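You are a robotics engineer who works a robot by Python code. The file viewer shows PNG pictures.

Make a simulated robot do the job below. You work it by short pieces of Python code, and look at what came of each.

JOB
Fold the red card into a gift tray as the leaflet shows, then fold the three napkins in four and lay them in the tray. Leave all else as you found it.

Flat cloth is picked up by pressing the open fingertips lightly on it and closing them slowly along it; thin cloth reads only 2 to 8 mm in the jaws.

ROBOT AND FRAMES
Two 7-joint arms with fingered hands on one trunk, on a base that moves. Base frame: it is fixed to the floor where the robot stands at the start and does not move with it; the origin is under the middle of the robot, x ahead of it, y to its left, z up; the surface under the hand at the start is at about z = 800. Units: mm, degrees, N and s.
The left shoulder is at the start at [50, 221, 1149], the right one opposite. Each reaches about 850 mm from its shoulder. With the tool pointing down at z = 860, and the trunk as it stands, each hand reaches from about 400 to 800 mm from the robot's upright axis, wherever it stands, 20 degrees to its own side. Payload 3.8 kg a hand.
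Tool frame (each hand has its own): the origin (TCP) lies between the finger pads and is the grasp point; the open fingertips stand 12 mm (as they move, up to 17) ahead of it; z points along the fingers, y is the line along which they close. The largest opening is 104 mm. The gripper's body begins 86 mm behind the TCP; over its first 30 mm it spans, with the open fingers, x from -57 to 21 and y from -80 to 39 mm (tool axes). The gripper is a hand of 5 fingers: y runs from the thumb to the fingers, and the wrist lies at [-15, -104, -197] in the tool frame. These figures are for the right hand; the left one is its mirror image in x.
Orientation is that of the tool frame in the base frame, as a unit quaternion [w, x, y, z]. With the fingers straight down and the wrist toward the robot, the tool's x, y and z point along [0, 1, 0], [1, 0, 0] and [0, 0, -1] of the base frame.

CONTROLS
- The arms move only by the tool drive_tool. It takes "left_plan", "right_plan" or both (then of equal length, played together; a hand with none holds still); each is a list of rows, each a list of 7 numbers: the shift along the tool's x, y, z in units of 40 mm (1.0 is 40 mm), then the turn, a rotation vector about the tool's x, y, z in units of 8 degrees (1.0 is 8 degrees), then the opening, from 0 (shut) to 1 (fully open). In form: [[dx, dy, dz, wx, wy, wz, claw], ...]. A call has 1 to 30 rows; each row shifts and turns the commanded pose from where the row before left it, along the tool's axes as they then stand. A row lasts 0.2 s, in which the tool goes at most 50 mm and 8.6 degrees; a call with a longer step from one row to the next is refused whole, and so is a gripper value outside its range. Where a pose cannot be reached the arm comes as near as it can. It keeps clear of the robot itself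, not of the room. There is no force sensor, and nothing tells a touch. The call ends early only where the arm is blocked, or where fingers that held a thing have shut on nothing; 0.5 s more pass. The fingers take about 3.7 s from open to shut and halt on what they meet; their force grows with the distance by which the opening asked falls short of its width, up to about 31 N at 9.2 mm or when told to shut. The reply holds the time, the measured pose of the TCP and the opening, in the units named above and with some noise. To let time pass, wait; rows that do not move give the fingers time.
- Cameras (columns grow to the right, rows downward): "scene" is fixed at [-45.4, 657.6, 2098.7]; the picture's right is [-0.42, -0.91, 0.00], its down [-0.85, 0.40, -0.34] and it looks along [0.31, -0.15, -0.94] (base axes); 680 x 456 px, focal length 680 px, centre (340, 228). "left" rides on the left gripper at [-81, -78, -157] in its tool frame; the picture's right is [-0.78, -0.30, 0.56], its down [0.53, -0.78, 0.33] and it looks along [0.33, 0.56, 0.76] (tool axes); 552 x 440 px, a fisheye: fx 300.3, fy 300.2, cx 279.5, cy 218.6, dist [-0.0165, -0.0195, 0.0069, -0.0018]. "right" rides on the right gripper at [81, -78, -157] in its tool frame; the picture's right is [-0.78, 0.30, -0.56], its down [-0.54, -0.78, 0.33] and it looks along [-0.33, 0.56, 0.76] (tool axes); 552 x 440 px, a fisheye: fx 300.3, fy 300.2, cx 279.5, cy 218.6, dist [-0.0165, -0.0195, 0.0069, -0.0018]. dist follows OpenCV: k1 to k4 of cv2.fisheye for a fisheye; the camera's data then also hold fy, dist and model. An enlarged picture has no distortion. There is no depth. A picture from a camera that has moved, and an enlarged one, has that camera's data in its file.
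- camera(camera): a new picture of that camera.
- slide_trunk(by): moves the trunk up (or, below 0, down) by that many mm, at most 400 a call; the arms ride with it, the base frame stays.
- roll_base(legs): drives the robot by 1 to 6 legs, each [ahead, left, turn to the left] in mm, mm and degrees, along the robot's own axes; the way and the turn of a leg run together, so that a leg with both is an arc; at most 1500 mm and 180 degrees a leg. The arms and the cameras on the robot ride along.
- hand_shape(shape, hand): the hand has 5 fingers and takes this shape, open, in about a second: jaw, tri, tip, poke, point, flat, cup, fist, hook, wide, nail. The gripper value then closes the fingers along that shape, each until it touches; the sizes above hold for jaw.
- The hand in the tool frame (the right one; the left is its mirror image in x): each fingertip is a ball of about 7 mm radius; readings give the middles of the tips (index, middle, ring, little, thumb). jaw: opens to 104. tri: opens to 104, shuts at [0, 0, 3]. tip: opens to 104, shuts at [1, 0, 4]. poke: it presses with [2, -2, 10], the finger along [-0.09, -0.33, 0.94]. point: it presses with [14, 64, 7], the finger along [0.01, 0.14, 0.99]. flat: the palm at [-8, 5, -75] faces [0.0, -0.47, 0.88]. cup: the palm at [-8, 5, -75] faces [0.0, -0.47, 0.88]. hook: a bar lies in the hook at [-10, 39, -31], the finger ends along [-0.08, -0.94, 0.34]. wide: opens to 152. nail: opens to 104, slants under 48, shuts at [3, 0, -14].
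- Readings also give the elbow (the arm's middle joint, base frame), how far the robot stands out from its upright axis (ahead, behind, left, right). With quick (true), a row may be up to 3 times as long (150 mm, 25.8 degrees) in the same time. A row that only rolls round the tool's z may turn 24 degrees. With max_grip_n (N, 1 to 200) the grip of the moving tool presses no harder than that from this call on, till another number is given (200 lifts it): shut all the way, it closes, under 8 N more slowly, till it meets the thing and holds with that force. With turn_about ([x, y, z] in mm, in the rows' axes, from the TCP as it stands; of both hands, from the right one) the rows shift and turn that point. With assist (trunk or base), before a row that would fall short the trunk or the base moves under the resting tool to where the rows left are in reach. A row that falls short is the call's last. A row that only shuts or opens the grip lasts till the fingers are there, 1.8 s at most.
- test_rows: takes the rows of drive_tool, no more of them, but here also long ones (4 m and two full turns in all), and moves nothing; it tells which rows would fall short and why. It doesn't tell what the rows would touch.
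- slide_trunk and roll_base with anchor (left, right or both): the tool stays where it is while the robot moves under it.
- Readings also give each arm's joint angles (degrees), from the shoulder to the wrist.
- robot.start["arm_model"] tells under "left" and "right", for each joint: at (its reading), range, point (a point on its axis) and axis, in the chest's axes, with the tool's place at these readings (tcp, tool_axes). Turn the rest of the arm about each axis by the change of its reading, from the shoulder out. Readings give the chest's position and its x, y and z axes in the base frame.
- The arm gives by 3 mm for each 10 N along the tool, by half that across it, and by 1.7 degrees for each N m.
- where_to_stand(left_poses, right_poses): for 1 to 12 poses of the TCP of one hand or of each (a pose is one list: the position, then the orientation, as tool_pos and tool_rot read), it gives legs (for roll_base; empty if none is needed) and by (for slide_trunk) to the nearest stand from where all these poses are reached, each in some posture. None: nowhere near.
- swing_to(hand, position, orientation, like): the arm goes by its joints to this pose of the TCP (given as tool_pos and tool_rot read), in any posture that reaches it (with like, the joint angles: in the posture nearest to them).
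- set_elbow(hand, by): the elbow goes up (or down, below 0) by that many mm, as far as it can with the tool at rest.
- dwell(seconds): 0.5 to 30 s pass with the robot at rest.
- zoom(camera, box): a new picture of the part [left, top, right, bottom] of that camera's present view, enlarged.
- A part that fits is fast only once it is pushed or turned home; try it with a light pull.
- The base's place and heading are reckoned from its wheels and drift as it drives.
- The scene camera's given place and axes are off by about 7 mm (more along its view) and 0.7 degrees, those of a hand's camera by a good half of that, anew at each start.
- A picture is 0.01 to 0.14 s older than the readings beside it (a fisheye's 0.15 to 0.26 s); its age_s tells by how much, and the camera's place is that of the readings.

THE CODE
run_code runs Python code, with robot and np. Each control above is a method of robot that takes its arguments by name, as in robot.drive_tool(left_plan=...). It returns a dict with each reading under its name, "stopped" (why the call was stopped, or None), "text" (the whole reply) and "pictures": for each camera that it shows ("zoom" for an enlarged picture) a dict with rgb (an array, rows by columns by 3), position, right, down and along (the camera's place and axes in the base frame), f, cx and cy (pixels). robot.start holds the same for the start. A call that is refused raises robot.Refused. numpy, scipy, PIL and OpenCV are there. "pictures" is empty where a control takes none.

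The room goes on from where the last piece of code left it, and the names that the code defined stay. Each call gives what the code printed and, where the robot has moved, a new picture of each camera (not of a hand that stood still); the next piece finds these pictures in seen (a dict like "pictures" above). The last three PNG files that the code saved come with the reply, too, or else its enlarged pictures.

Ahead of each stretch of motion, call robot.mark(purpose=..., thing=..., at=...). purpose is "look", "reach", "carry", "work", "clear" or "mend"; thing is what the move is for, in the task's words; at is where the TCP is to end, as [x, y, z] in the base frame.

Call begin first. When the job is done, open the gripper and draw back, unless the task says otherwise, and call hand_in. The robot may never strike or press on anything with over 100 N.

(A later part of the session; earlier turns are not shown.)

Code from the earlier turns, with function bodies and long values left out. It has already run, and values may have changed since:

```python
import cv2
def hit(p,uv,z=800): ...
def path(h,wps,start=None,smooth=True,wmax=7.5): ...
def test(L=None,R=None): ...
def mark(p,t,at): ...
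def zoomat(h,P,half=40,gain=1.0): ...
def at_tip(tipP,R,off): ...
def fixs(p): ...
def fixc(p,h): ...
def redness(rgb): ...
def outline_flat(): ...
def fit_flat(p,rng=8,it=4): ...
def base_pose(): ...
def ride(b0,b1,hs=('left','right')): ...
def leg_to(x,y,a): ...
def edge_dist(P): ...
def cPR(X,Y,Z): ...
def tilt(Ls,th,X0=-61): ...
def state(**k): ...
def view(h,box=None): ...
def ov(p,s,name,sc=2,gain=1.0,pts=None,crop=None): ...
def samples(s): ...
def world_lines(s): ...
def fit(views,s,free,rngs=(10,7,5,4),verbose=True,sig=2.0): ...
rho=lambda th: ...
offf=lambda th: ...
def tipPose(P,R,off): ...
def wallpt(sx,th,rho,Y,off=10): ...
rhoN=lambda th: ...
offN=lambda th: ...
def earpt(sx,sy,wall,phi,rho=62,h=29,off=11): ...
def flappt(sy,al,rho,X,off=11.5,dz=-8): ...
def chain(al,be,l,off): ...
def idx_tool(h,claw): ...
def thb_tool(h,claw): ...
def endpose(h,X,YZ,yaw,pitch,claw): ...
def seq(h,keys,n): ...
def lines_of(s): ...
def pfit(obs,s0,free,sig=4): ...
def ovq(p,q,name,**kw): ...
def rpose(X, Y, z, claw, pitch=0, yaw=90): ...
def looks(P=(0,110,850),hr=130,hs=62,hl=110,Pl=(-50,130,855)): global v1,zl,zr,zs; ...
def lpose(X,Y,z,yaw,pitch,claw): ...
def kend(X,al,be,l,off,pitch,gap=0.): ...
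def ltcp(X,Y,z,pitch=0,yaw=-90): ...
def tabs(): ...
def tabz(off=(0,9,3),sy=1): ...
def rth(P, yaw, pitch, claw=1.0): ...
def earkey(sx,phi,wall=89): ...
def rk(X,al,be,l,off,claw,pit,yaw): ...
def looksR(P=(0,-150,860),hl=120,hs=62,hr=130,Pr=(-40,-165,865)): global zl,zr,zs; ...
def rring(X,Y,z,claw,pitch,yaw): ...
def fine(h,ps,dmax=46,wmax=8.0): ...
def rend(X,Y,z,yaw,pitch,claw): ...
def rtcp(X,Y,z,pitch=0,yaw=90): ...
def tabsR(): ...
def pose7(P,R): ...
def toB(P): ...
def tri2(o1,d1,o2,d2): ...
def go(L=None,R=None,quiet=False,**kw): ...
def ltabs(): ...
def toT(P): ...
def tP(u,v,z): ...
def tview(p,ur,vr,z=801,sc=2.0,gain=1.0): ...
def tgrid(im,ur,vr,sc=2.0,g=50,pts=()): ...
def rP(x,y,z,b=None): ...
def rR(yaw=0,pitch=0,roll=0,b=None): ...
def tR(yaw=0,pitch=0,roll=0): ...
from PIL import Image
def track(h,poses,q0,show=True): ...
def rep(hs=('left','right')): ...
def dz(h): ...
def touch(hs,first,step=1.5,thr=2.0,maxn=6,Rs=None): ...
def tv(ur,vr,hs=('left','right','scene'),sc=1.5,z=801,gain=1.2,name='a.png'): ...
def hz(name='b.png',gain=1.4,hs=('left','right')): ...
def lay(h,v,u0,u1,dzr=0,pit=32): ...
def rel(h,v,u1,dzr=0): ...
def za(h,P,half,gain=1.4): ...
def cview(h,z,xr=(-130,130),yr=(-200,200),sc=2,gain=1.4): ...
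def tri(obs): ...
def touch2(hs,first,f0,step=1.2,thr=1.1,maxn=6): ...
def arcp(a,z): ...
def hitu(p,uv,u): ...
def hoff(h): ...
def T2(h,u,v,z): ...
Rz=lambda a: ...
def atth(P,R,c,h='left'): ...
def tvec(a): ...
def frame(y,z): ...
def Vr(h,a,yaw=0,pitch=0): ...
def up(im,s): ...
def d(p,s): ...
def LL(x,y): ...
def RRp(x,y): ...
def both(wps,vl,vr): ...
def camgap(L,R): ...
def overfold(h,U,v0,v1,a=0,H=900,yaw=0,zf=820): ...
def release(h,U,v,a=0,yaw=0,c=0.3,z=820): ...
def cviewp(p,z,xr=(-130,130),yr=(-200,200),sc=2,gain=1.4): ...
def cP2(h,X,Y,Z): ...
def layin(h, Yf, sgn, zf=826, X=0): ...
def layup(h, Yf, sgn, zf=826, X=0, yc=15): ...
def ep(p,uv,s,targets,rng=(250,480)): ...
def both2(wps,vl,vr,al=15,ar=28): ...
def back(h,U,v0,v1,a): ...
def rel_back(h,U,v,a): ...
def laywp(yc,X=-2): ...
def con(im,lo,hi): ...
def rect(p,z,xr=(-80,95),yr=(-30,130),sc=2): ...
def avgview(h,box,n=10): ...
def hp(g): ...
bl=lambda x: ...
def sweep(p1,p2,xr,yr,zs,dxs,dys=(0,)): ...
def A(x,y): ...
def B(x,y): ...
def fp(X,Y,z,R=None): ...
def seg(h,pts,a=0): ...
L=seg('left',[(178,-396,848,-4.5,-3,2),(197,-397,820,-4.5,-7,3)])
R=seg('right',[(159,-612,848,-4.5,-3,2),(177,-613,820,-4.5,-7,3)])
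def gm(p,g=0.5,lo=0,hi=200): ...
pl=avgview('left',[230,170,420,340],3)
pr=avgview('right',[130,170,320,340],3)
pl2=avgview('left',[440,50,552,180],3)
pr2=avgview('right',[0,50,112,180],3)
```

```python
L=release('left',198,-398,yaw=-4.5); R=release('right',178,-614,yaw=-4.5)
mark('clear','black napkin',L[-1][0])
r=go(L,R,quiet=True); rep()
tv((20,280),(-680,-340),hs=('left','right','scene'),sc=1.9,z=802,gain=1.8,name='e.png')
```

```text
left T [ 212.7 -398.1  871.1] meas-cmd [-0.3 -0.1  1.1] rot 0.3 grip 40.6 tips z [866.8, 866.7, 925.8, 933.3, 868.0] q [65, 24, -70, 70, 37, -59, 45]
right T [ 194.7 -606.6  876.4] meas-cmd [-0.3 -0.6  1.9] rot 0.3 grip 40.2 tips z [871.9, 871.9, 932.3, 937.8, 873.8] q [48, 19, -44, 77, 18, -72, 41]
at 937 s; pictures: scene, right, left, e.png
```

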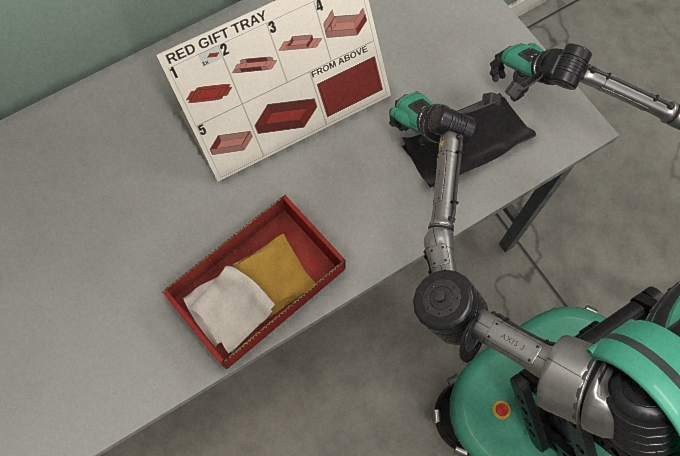

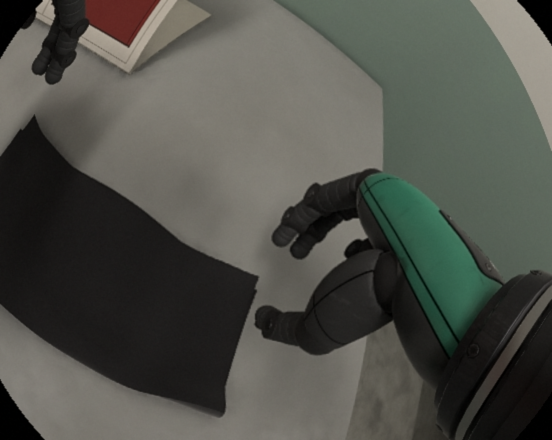

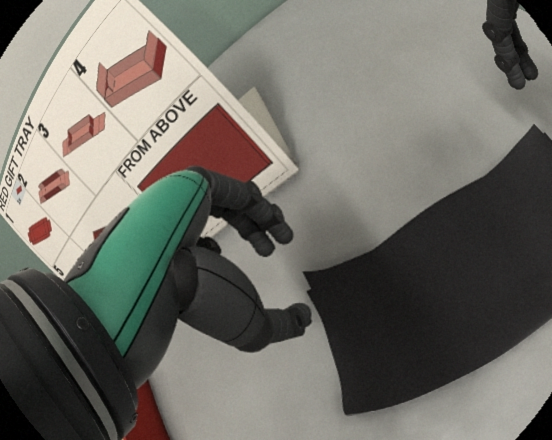

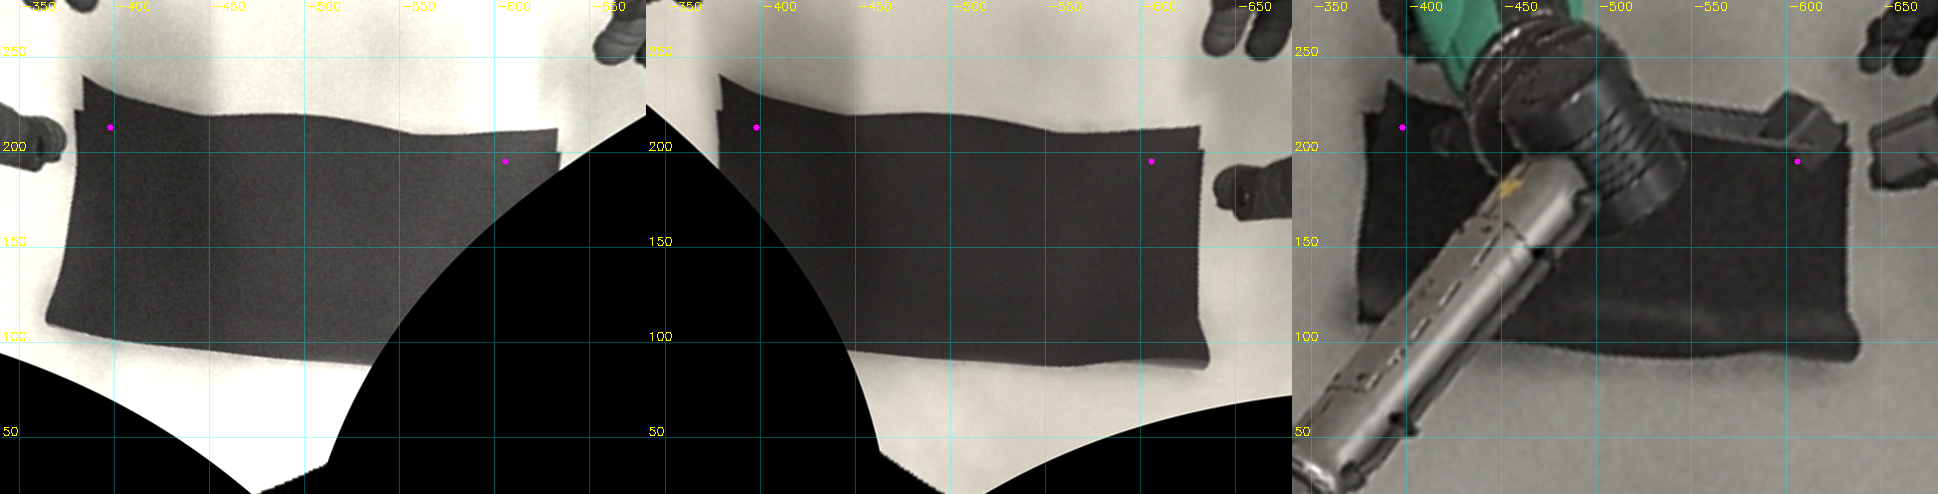

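```python
c=0.75
R=path('right',[(T2('right',172,-530,852),tR(30,0.3),0.68,999,4),(T2('right',162,-503,822),tR(47,0.3),c,999,3),(T2('right',162,-503,811.2),tR(47,0.3),c,999,2)])
L=path('left',[(T2('left',150,-315,895),tR(-15,5),0.5,999,4),(T2('left',110,-290,895),tR(-22,12),0.5,999,5)])
st=R[-1]
R2=path('right',[(T2('right',146,-503,811.2),tR(4,0.3),c,999,7),(T2('right',130,-503,811.2),tR(-39.5,0.3),c,999,7)],start=st)
print(camgap(L,R+R2)); test(L,R+R2)
mark('reach','black napkin',R[-1][0])
r=go(L,R,quiet=True); rep()
tv((20,280),(-680,-340),hs=('left','right','scene'),sc=1.9,z=802,gain=1.8,name='e.png')
```

```text
[74, 97, 119, 136, 149, 162, 176, 194, 203, 204, 193, 182, 173, 164, 157, 151, 147, 145, 145, 146, 150, 155, 161, 169]
test 24 rows: every row is in reach
left fingertips at the last pose, as now bent (base frame): [[402.0, 310.0, 898.0], [406.0, 327.0, 898.0], [365.0, 354.0, 948.0], [365.0, 365.0, 955.0], [351.0, 332.0, 887.0]]
right fingertips at the last pose, as now bent (base frame): [[457.0, 119.0, 813.0], [448.0, 104.0, 813.0], [409.0, 108.0, 872.0], [403.0, 99.0, 877.0], [405.0, 140.0, 813.0]]
left T [ 109.6 -290.5  895.9] meas-cmd [-0.4 -0.5  0.9] rot 0.2 grip 51.1 tips z [898.9, 899.4, 947.9, 954.8, 885.4] q [52, 63, -67, 108, 41, -37, 36]
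right T [ 163.8 -495.4  817.4] meas-cmd [-0.1 -0.4  1.7] rot 0.3 grip 78.4 tips z [813.7, 814.1, 873.4, 879.0, 814.3] q [50, 12, -51, 62, 50, -53, -15]
at 939 s; pictures: scene, right, left, e.png
```

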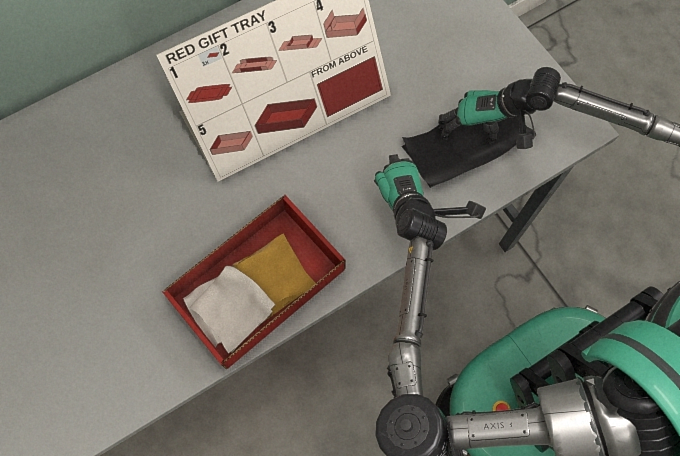

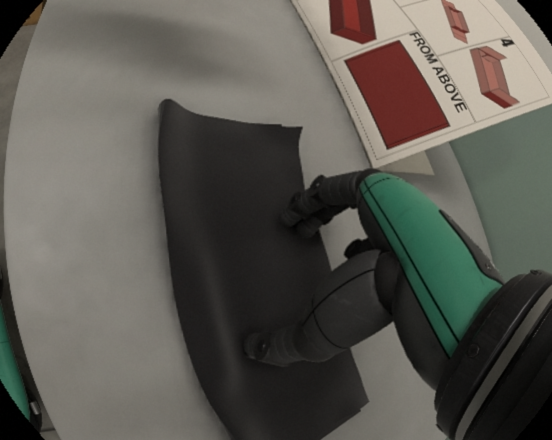

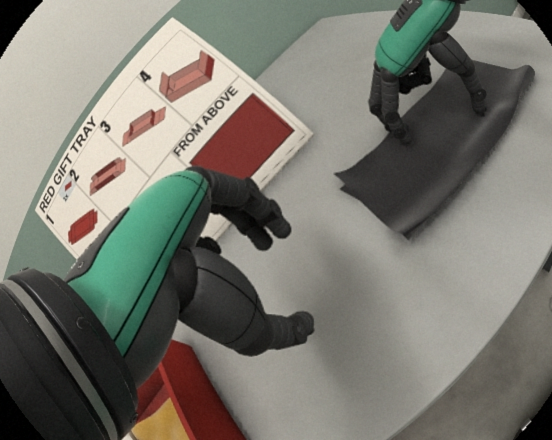

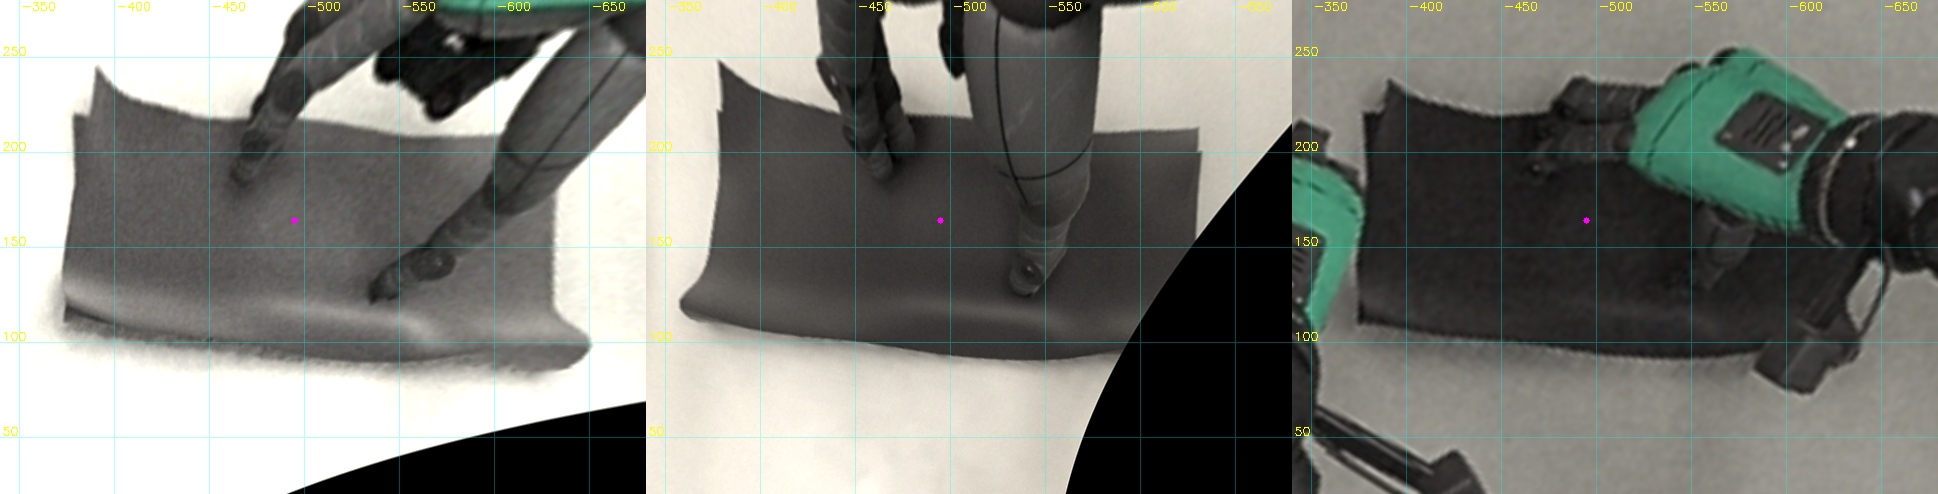

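```python
R2=path('right',[(T2('right',161,-503,810.9),tR(45,0.3),c,999,1),(T2('right',146,-503,810.9),tR(4,0.3),c,999,7)])
mark('work','black napkin',T2('right',97,-503,811))
r=go(None,R2,quiet=True); rep(('right',))
tv((-20,320),(-670,-340),hs=('left','right','scene'),sc=1.9,z=802,gain=1.6,name='e.png')
```

```text
right T [ 148.5 -495.5  816.5] meas-cmd [ 0.6 -0.5  1.1] rot 0.3 grip 78.0 tips z [812.9, 812.3, 872.4, 877.8, 813.4] q [42, 9, -50, 74, 9, -67, 44]
at 942 s; pictures: scene, right, e.png
```

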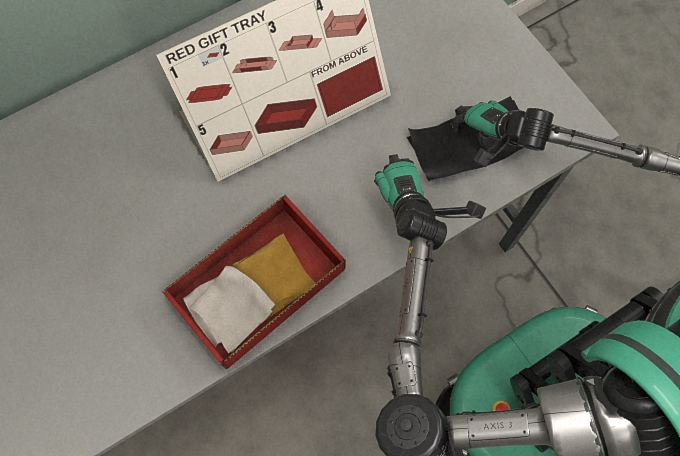

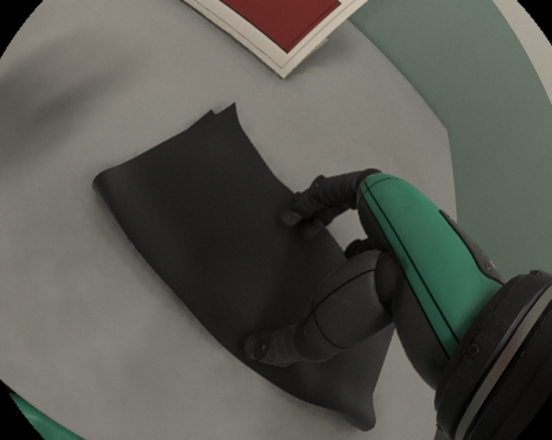

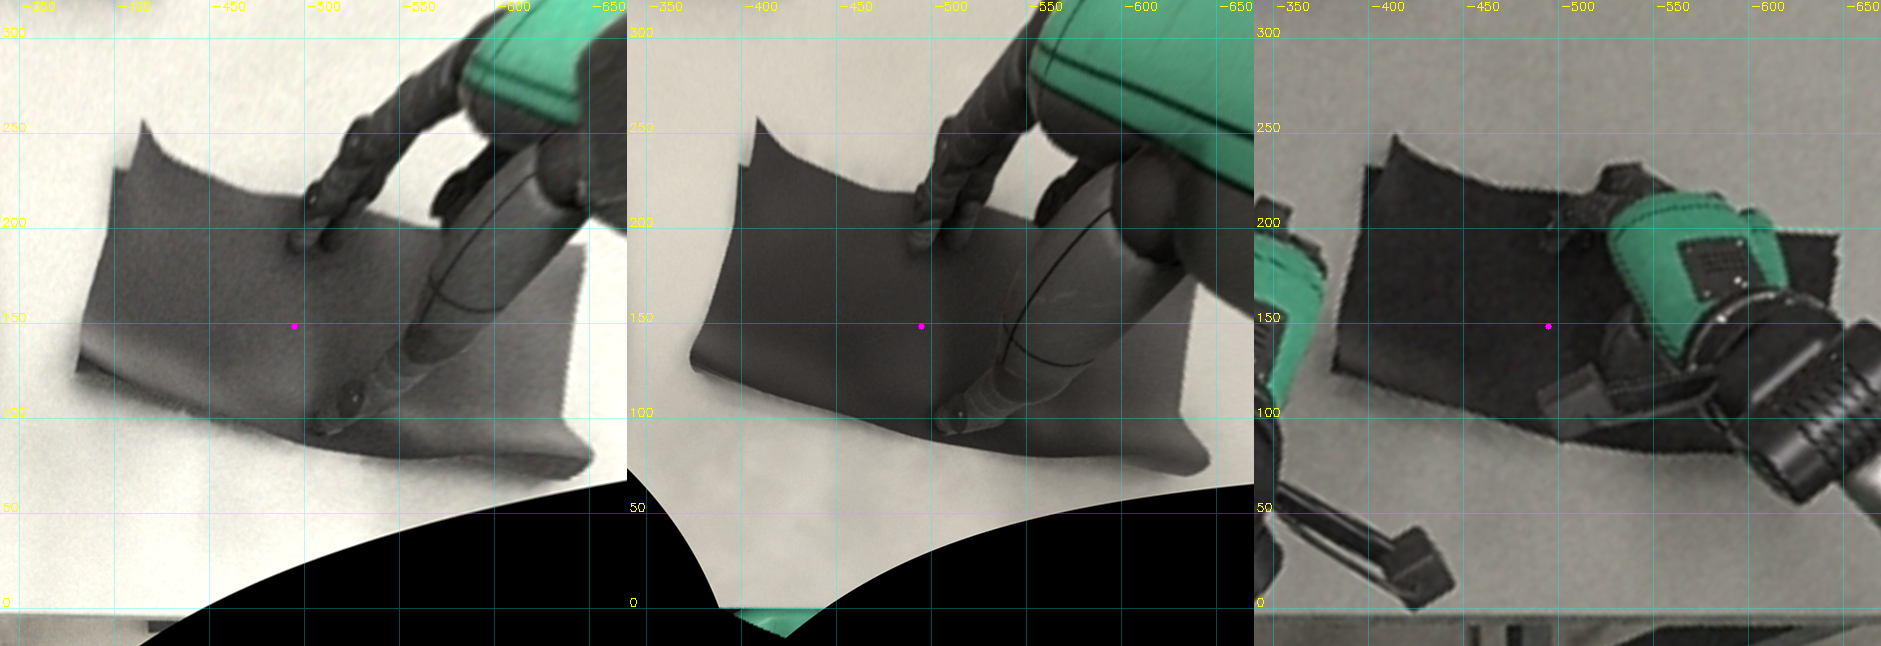

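```python
R1=path('right',[(T2('right',147,-504,828),tR(4,0.8),c,999,2),(T2('right',156,-511,830),tR(36,0.8),c,999,3),(T2('right',157,-512,809.6),tR(42,0.8),c,999,3),(T2('right',156,-512,809.6),tR(41,0.8),c,999,1),(T2('right',148,-508,809.8),tR(18,0.8),c,999,4)])
mark('mend','black napkin',T2('right',97,-503,811))
r=go(None,R1,quiet=True); rep(('right',))
tv((-20,320),(-670,-340),hs=('left','right','scene'),sc=1.9,z=802,gain=1.6,name='e.png')
```

```text
right T [ 150.5 -500.1  816.5] meas-cmd [0.5 0.  2.2] rot 0.4 grip 77.7 tips z [813.4, 813.5, 872.3, 877.7, 812.8] q [43, 13, -51, 75, 20, -59, 28]
at 945 s; pictures: scene, right, e.png
```

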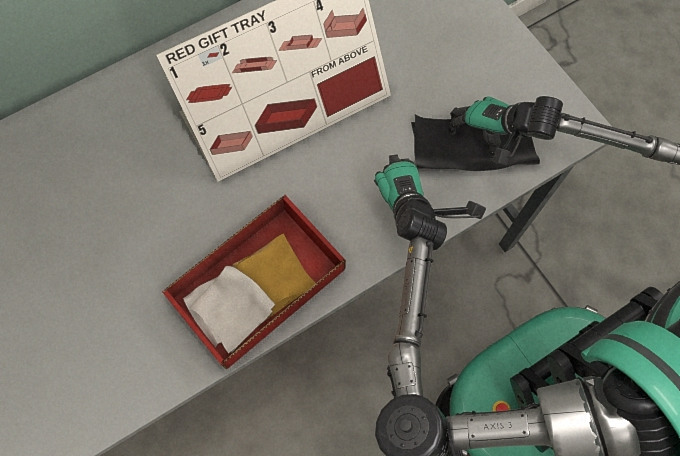

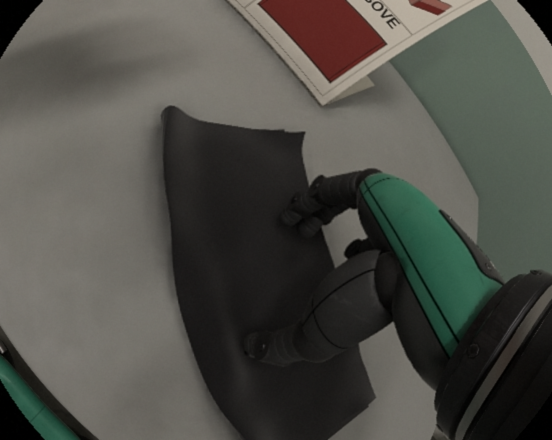

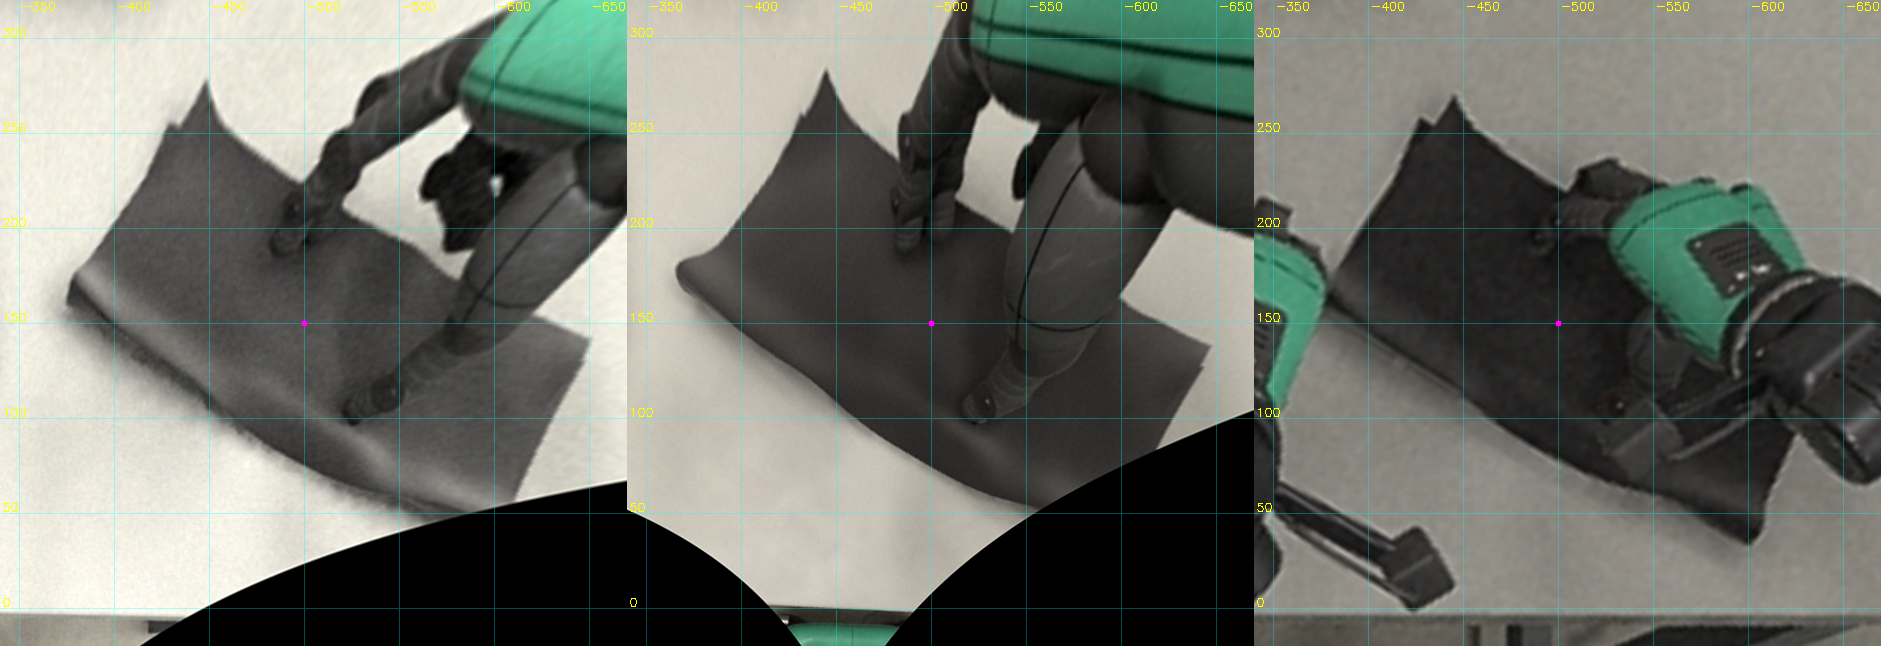

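```python
R2=path('right',[(T2('right',136,-503,810.2),tR(-14,0.6),c,999,5),(T2('right',122,-500,810.5),tR(-42,0.5),c,999,5)]); test(None,R2)
mark('work','black napkin',T2('right',97,-500,811))
r=go(None,R2,quiet=True); rep(('right',))
tv((-60,290),(-670,-340),hs=('left','right','scene'),sc=1.9,z=802,gain=1.6,name='e.png')
```

```text
test 10 rows: every row is in reach
right fingertips at the last pose, as now bent (base frame): [[464.0, 110.0, 812.0], [454.0, 94.0, 812.0], [400.0, 111.0, 872.0], [393.0, 102.0, 877.0], [381.0, 154.0, 813.0]]
right T [ 124.  -492.   815.6] meas-cmd [-0.  -0.   0.6] rot 0.4 grip 77.3 tips z [812.3, 812.2, 871.4, 876.8, 812.2] q [47, -4, -56, 63, -5, -92, 90]
at 948 s; pictures: scene, right, e.png
```

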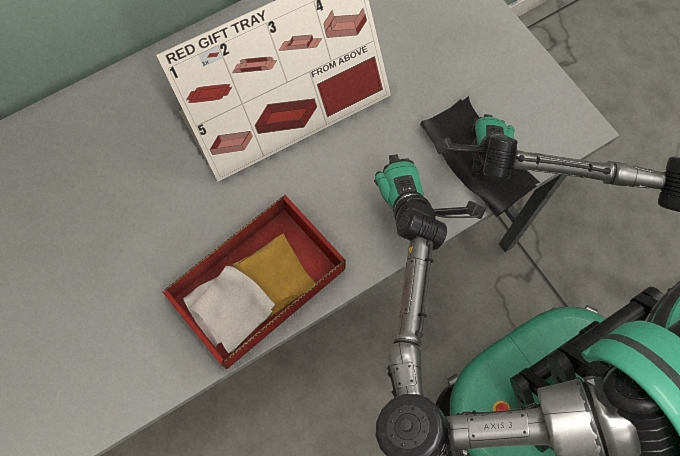

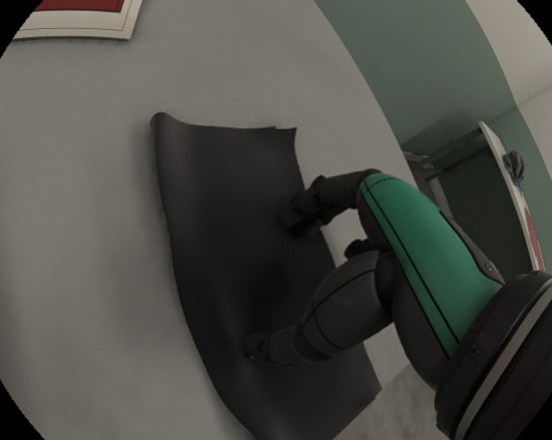

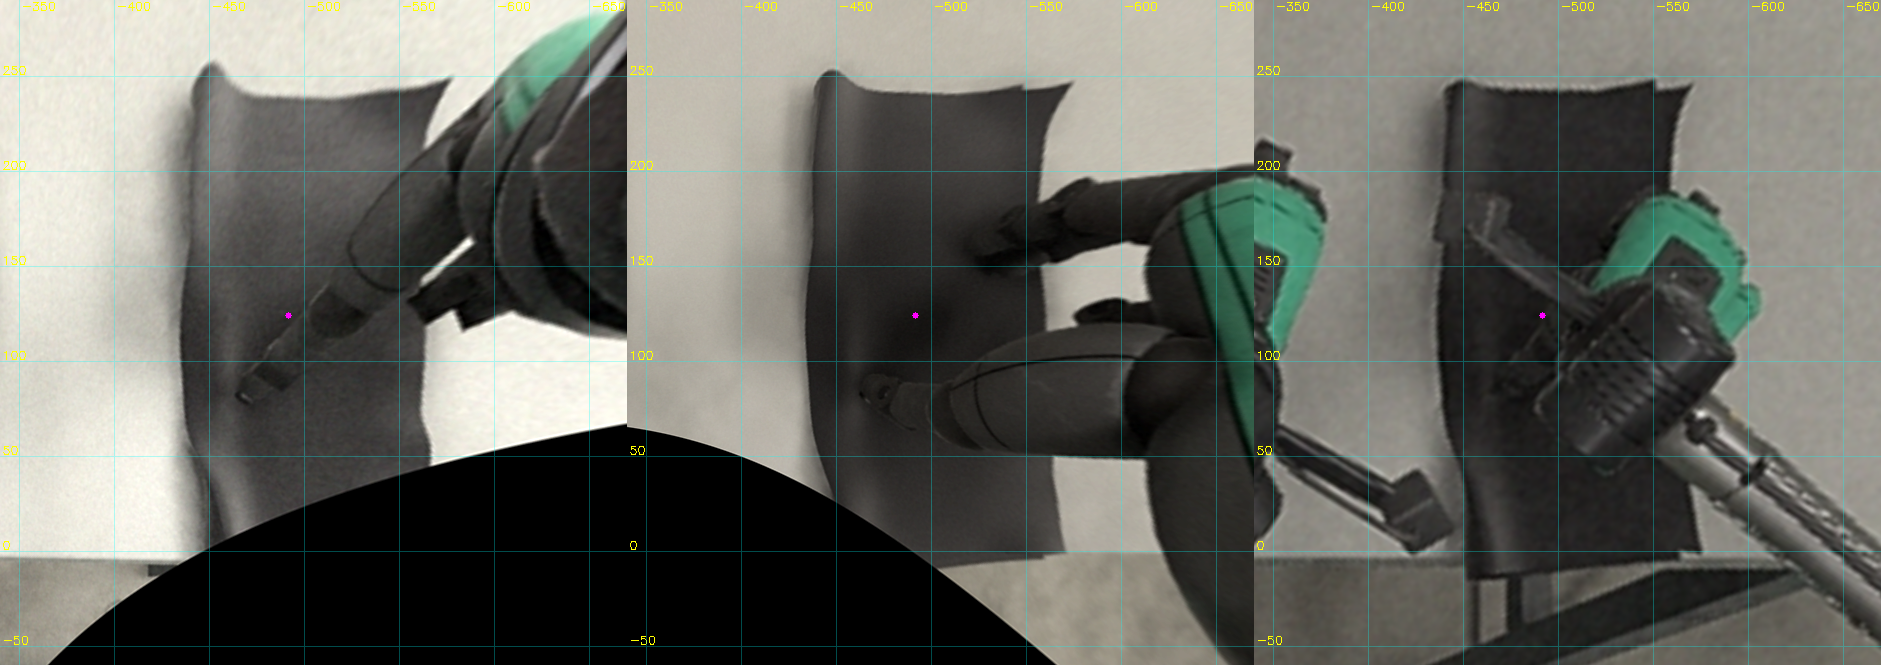

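```python
R2=path('right',[(T2('right',98,-498,810.3),tR(-45,0.5),c,999,4)]); test(None,R2)
r=go(None,R2,quiet=True); rep(('right',))
tv((-60,290),(-670,-340),hs=('left','right','scene'),sc=1.9,z=802,gain=1.6,name='e.png')
```

```text
test 4 rows: every row is in reach
right fingertips at the last pose, as now bent (base frame): [[439.0, 106.0, 812.0], [429.0, 92.0, 812.0], [375.0, 111.0, 872.0], [368.0, 102.0, 877.0], [359.0, 154.0, 812.0]]
right T [ 100.5 -489.9  815.7] meas-cmd [0.5 0.1 0.9] rot 0.3 grip 77.3 tips z [812.3, 812.2, 871.6, 877.1, 812.4] q [46, -2, -60, 68, -3, -98, 95]
at 949 s; pictures: scene, right, e.png
```

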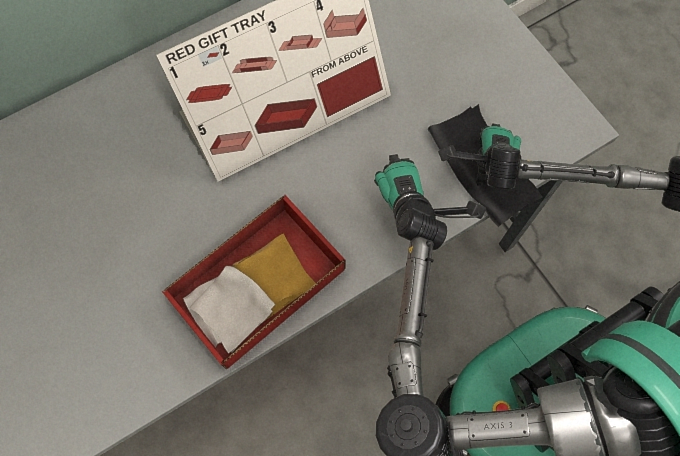

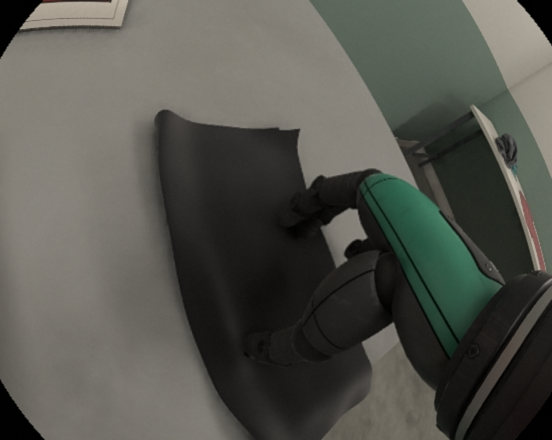

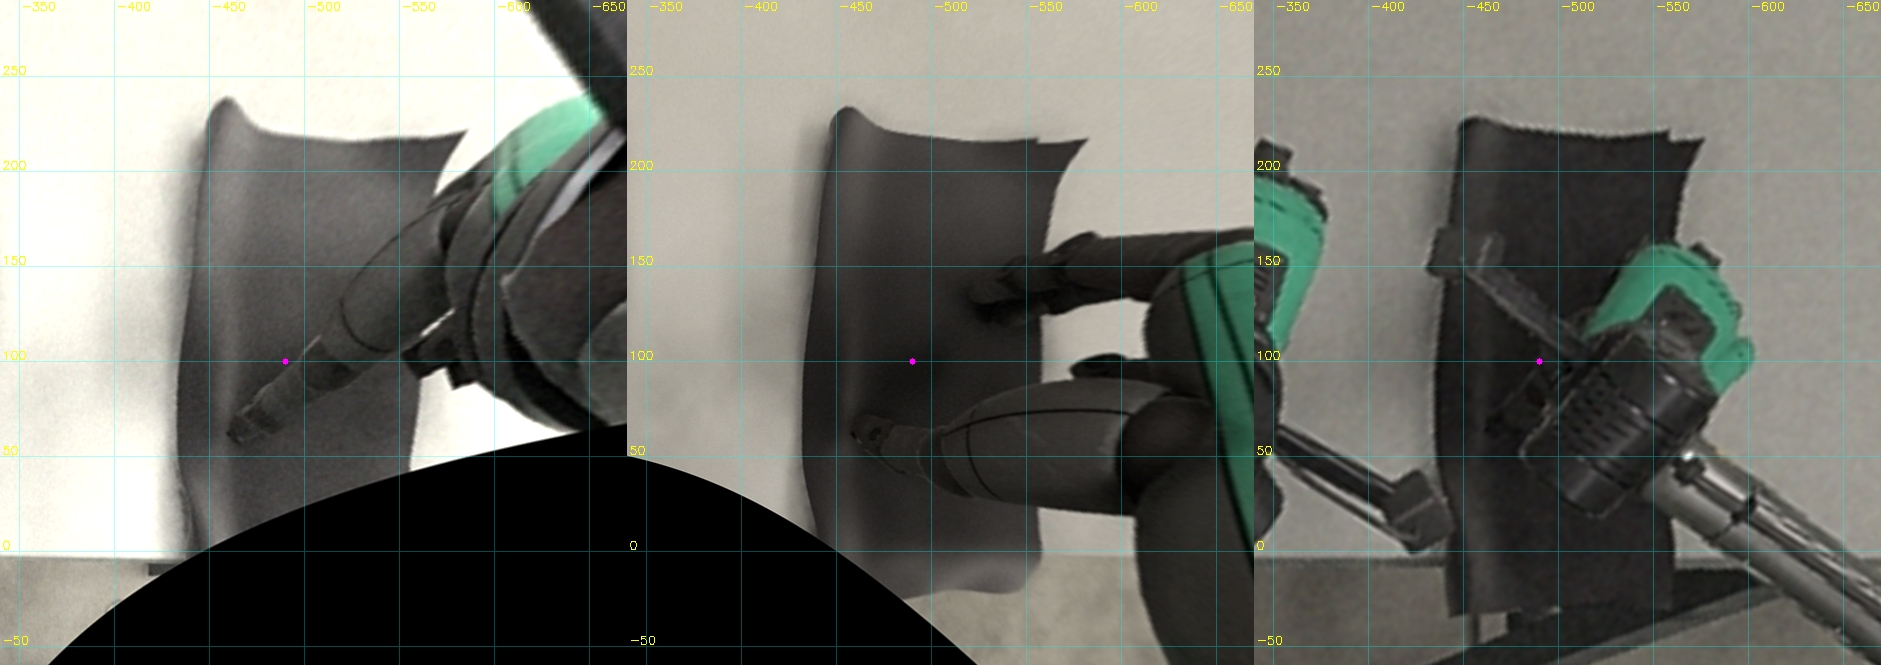

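```python
a=24; vl,vr=-462,-542
sc_w=[(-54,812,55,a,.5,2),(-30,793,55,a,.5,3),(8,793,55,a,.5,3),(6.5,800,55,a,.5,2),(2,807,55,a,.5,2),(-3,818,55,a,.5,2)]
R=path('right',[(T2('right',96,-503,836),tR(-40,2),0.7,999,2),(T2('right',35,-545,870),Vr('right',12,-14,24),0.55,999,5),(T2('right',-46,-548,842),Vr('right',a,0,47),0.5,999,4)]+[(T2('right',u,vr,z),Vr('right',a_,0,p),c_,999,n) for u,z,p,a_,c_,n in sc_w])
L=path('left',[(T2('left',95,-300,895),tR(-19,15),0.5,999,2),(T2('left',25,-385,882),Vr('left',12,-6,30),0.5,999,5),(T2('left',-46,-452,842),Vr('left',a,0,47),0.5,999,4)]+[(T2('left',u,vl,z),Vr('left',a_,0,p),c_,999,n) for u,z,p,a_,c_,n in sc_w])
print(len(L),len(R),camgap(L,R)); test(L,R)
for h,S in (('left',L),('right',R)):
    print(h,[tuple(np.round(toT(P+Q@np.array([0,-13-52*c_,3]))).astype(int)[[0,2]].tolist()) for P,Q,c_ in S])
```

```text
25 27 [143, 138, 127, 114, 101, 90, 79, 79, 81, 79, 77, 79, 87, 72, 62, 62, 64, 66, 64, 60, 59, 60, 60, 60, 60, 59, 59]
test 27 rows: every row is in reach
left fingertips at the last pose, as now bent (base frame): [[310.0, 132.0, 846.0], [313.0, 149.0, 842.0], [247.0, 179.0, 836.0], [243.0, 191.0, 836.0], [273.0, 137.0, 789.0]]
right fingertips at the last pose, as now bent (base frame): [[328.0, 82.0, 861.0], [335.0, 67.0, 857.0], [272.0, 18.0, 841.0], [273.0, 6.0, 841.0], [278.0, 66.0, 784.0]]
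left [(68, 883), (60, 882), (50, 879), (37, 876), (23, 871), (8, 866), (-7, 860), (-24, 851), (-44, 839), (-61, 826), (-71, 812), (-74, 794), (-74, 778), (-70, 770), (-61, 762), (-50, 760), (-36, 760), (-20, 760), (-12, 760), (-13, 762), (-14, 766), (-16, 770), (-18, 774), (-21, 778), (-23, 784)]
right [(62, 825), (60, 836), (55, 842), (47, 847), (36, 851), (25, 854), (13, 856), (1, 855), (-12, 851), (-29, 844), (-47, 836), (-61, 826), (-69, 816), (-72, 800), (-72, 783), (-68, 774), (-59, 767), (-48, 764), (-34, 764), (-18, 764), (-10, 764), (-11, 767), (-12, 771), (-14, 774), (-16, 778), (-19, 783), (-21, 789)]
at 949 s; pictures: scene
```

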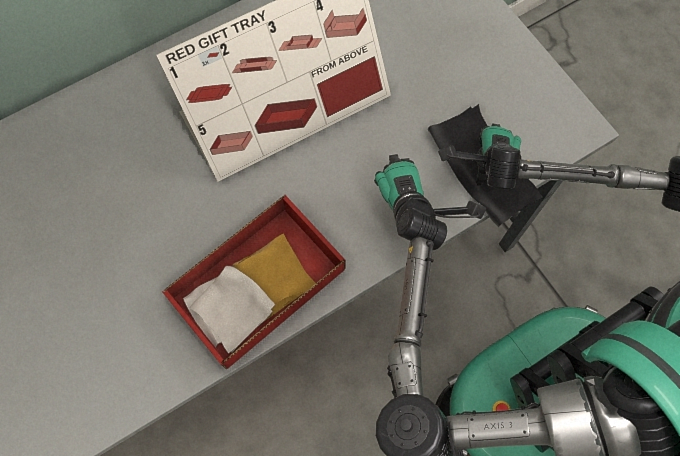

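```python
L=path('left',[(T2('left',95,-300,895),tR(-19,15),0.5,999,2),(T2('left',25,-385,882),Vr('left',12,-6,30),0.5,999,6),(T2('left',-46,-452,842),Vr('left',a,0,47),0.5,999,5)]+[(T2('left',u,vl,z),Vr('left',a_,0,p),c_,999,n) for u,z,p,a_,c_,n in sc_w])
print(len(L),len(R),camgap(L,R))
assert len(L)==len(R) and min(camgap(L,R))>=55
mark('reach','black napkin',L[-1][0])
r=go(L,R,quiet=True); rep()
pl=view('left',[200,150,440,400]); pr=view('right',[110,150,350,400])
Image.fromarray(np.hstack([cv2.resize(gm(p,0.6,0,170),(800,800)) for p in (pl,pr)])).save('c.png')
tv((-60,290),(-620,-390),hs=('scene',),sc=2.5,z=802,name='e.png')
```

```text
27 27 [143, 138, 126, 112, 98, 85, 74, 65, 63, 62, 63, 67, 75, 65, 59, 58, 59, 59, 59, 59, 59, 59, 59, 59, 59, 59, 59]
left T [  -3.5 -462.5  818.8] meas-cmd [-0.4 -0.6  0.8] rot 0.2 grip 51.4 tips z [845.7, 842.3, 835.8, 836.1, 789.0] q [8, 36, -63, 99, -96, -47, 137]
right T [-3.000e-01 -5.344e+02  8.232e+02] meas-cmd [ 0.7 -0.3  0.7] rot 0.2 grip 52.1 tips z [849.8, 846.8, 841.3, 840.9, 794.0] q [27, 43, -85, 101, -84, -59, 139]
at 955 s; pictures: scene, right, left, c.png, e.png
```

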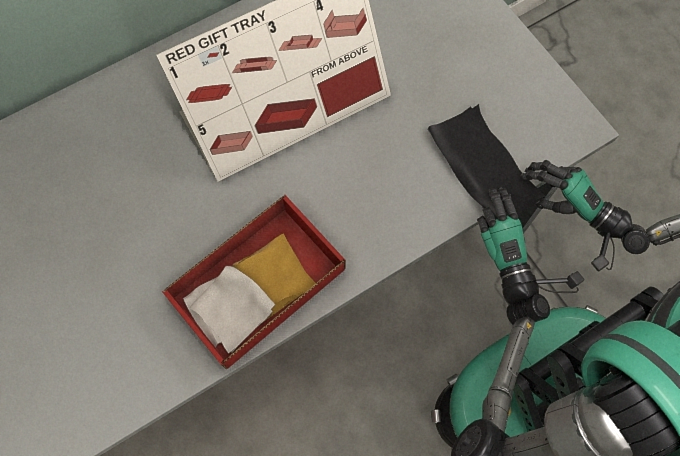

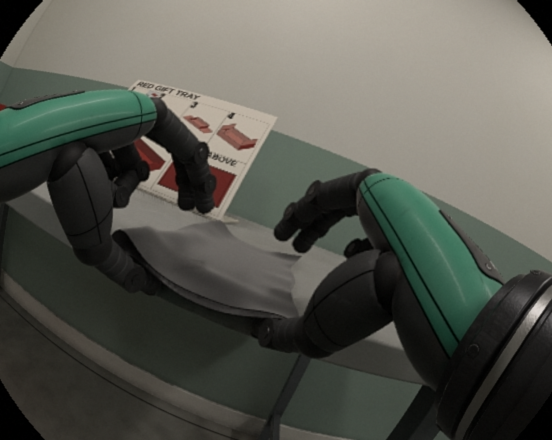

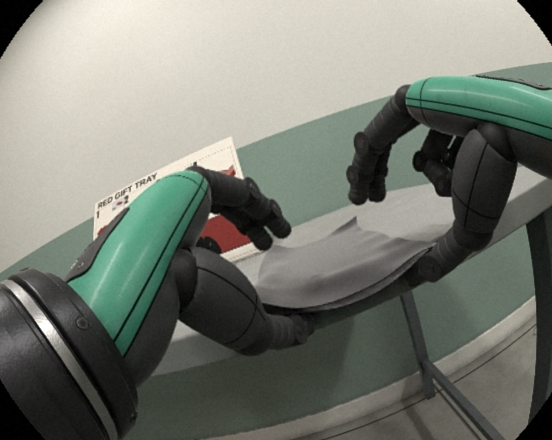

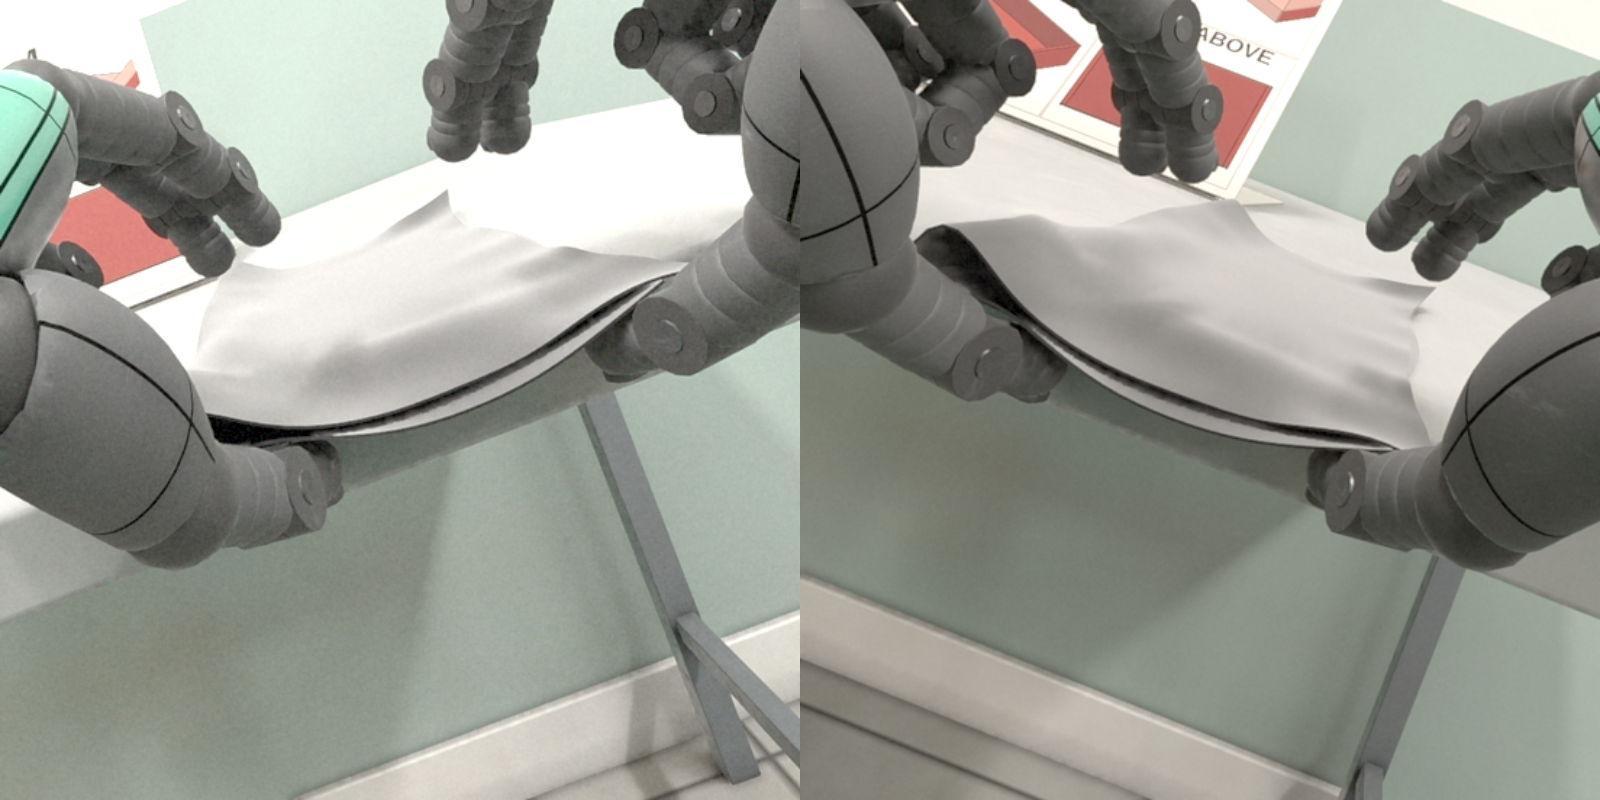

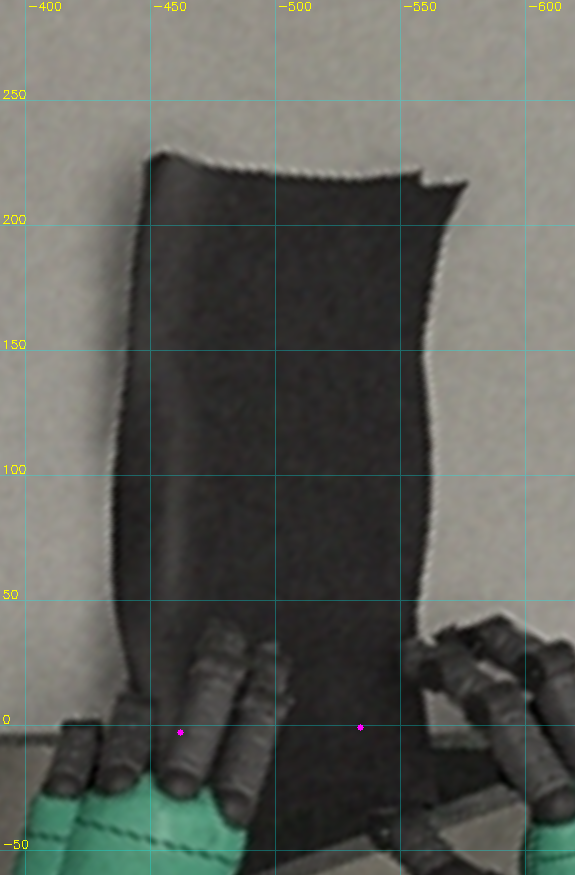

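```python
L,R=both([(-3,821,55,a,.44,1),(-7,812,55,a,.12,7),(-8,809.5,55,a,0,3),(-8,809.5,55,a,0,1)],vl,vr)
mark('work','black napkin',T2('left',192,-466,826))
r=go(L,R,quiet=True); rep()
pts=[(-3,828,50,2),(17,860,40,2),(56,893,24,3),(102,899,8,3),(140,882,2,2)]
L=seg('left',[(u,vl-4*i/4,z,0,p,n) for i,(u,z,p,n) in enumerate(pts)],a); R=seg('right',[(u,vr-4*i/4,z,0,p,n) for i,(u,z,p,n) in enumerate(pts)],a)
print(min(camgap(L,R))); test(L,R)
r=go(L,R,quiet=True); rep()
tv((0,290),(-630,-380),hs=('left','right','scene'),sc=2.5,z=802,gain=1.7,name='e.png')
```

```text
left T [  -8.9 -462.6  811. ] meas-cmd [-0.8 -0.8  1.5] rot 0.2 grip 1.0 tips z [816.3, 812.2, 834.4, 834.2, 804.2] q [8, 36, -64, 98, -98, -48, 138]
right T [  -5.5 -533.4  815.5] meas-cmd [0.5 0.7 1.5] rot 0.1 grip 0.0 tips z [816.6, 813.6, 836.6, 837.2, 806.5] q [26, 42, -85, 99, -85, -60, 140]
59
test 12 rows: every row is in reach
left fingertips at the last pose, as now bent (base frame): [[439.0, 147.0, 883.0], [437.0, 162.0, 877.0], [418.0, 203.0, 932.0], [415.0, 216.0, 932.0], [425.0, 153.0, 882.0]]
right fingertips at the last pose, as now bent (base frame): [[444.0, 95.0, 888.0], [448.0, 81.0, 882.0], [443.0, 36.0, 934.0], [445.0, 24.0, 935.0], [436.0, 85.0, 885.0]]
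left T [ 139.7 -466.4  882.6] meas-cmd [-0.3 -0.4  0.6] rot 0.4 grip 0.0 tips z [882.1, 874.9, 932.3, 931.5, 880.0] q [49, 32, -59, 92, 33, -52, 63]
right T [ 142.7 -537.4  887.5] meas-cmd [0.6 0.7 1. ] rot 0.2 grip 0.0 tips z [888.5, 880.8, 937.2, 936.9, 885.0] q [66, 39, -81, 93, 41, -43, 74]
at 963 s; pictures: scene, right, left, e.png
```

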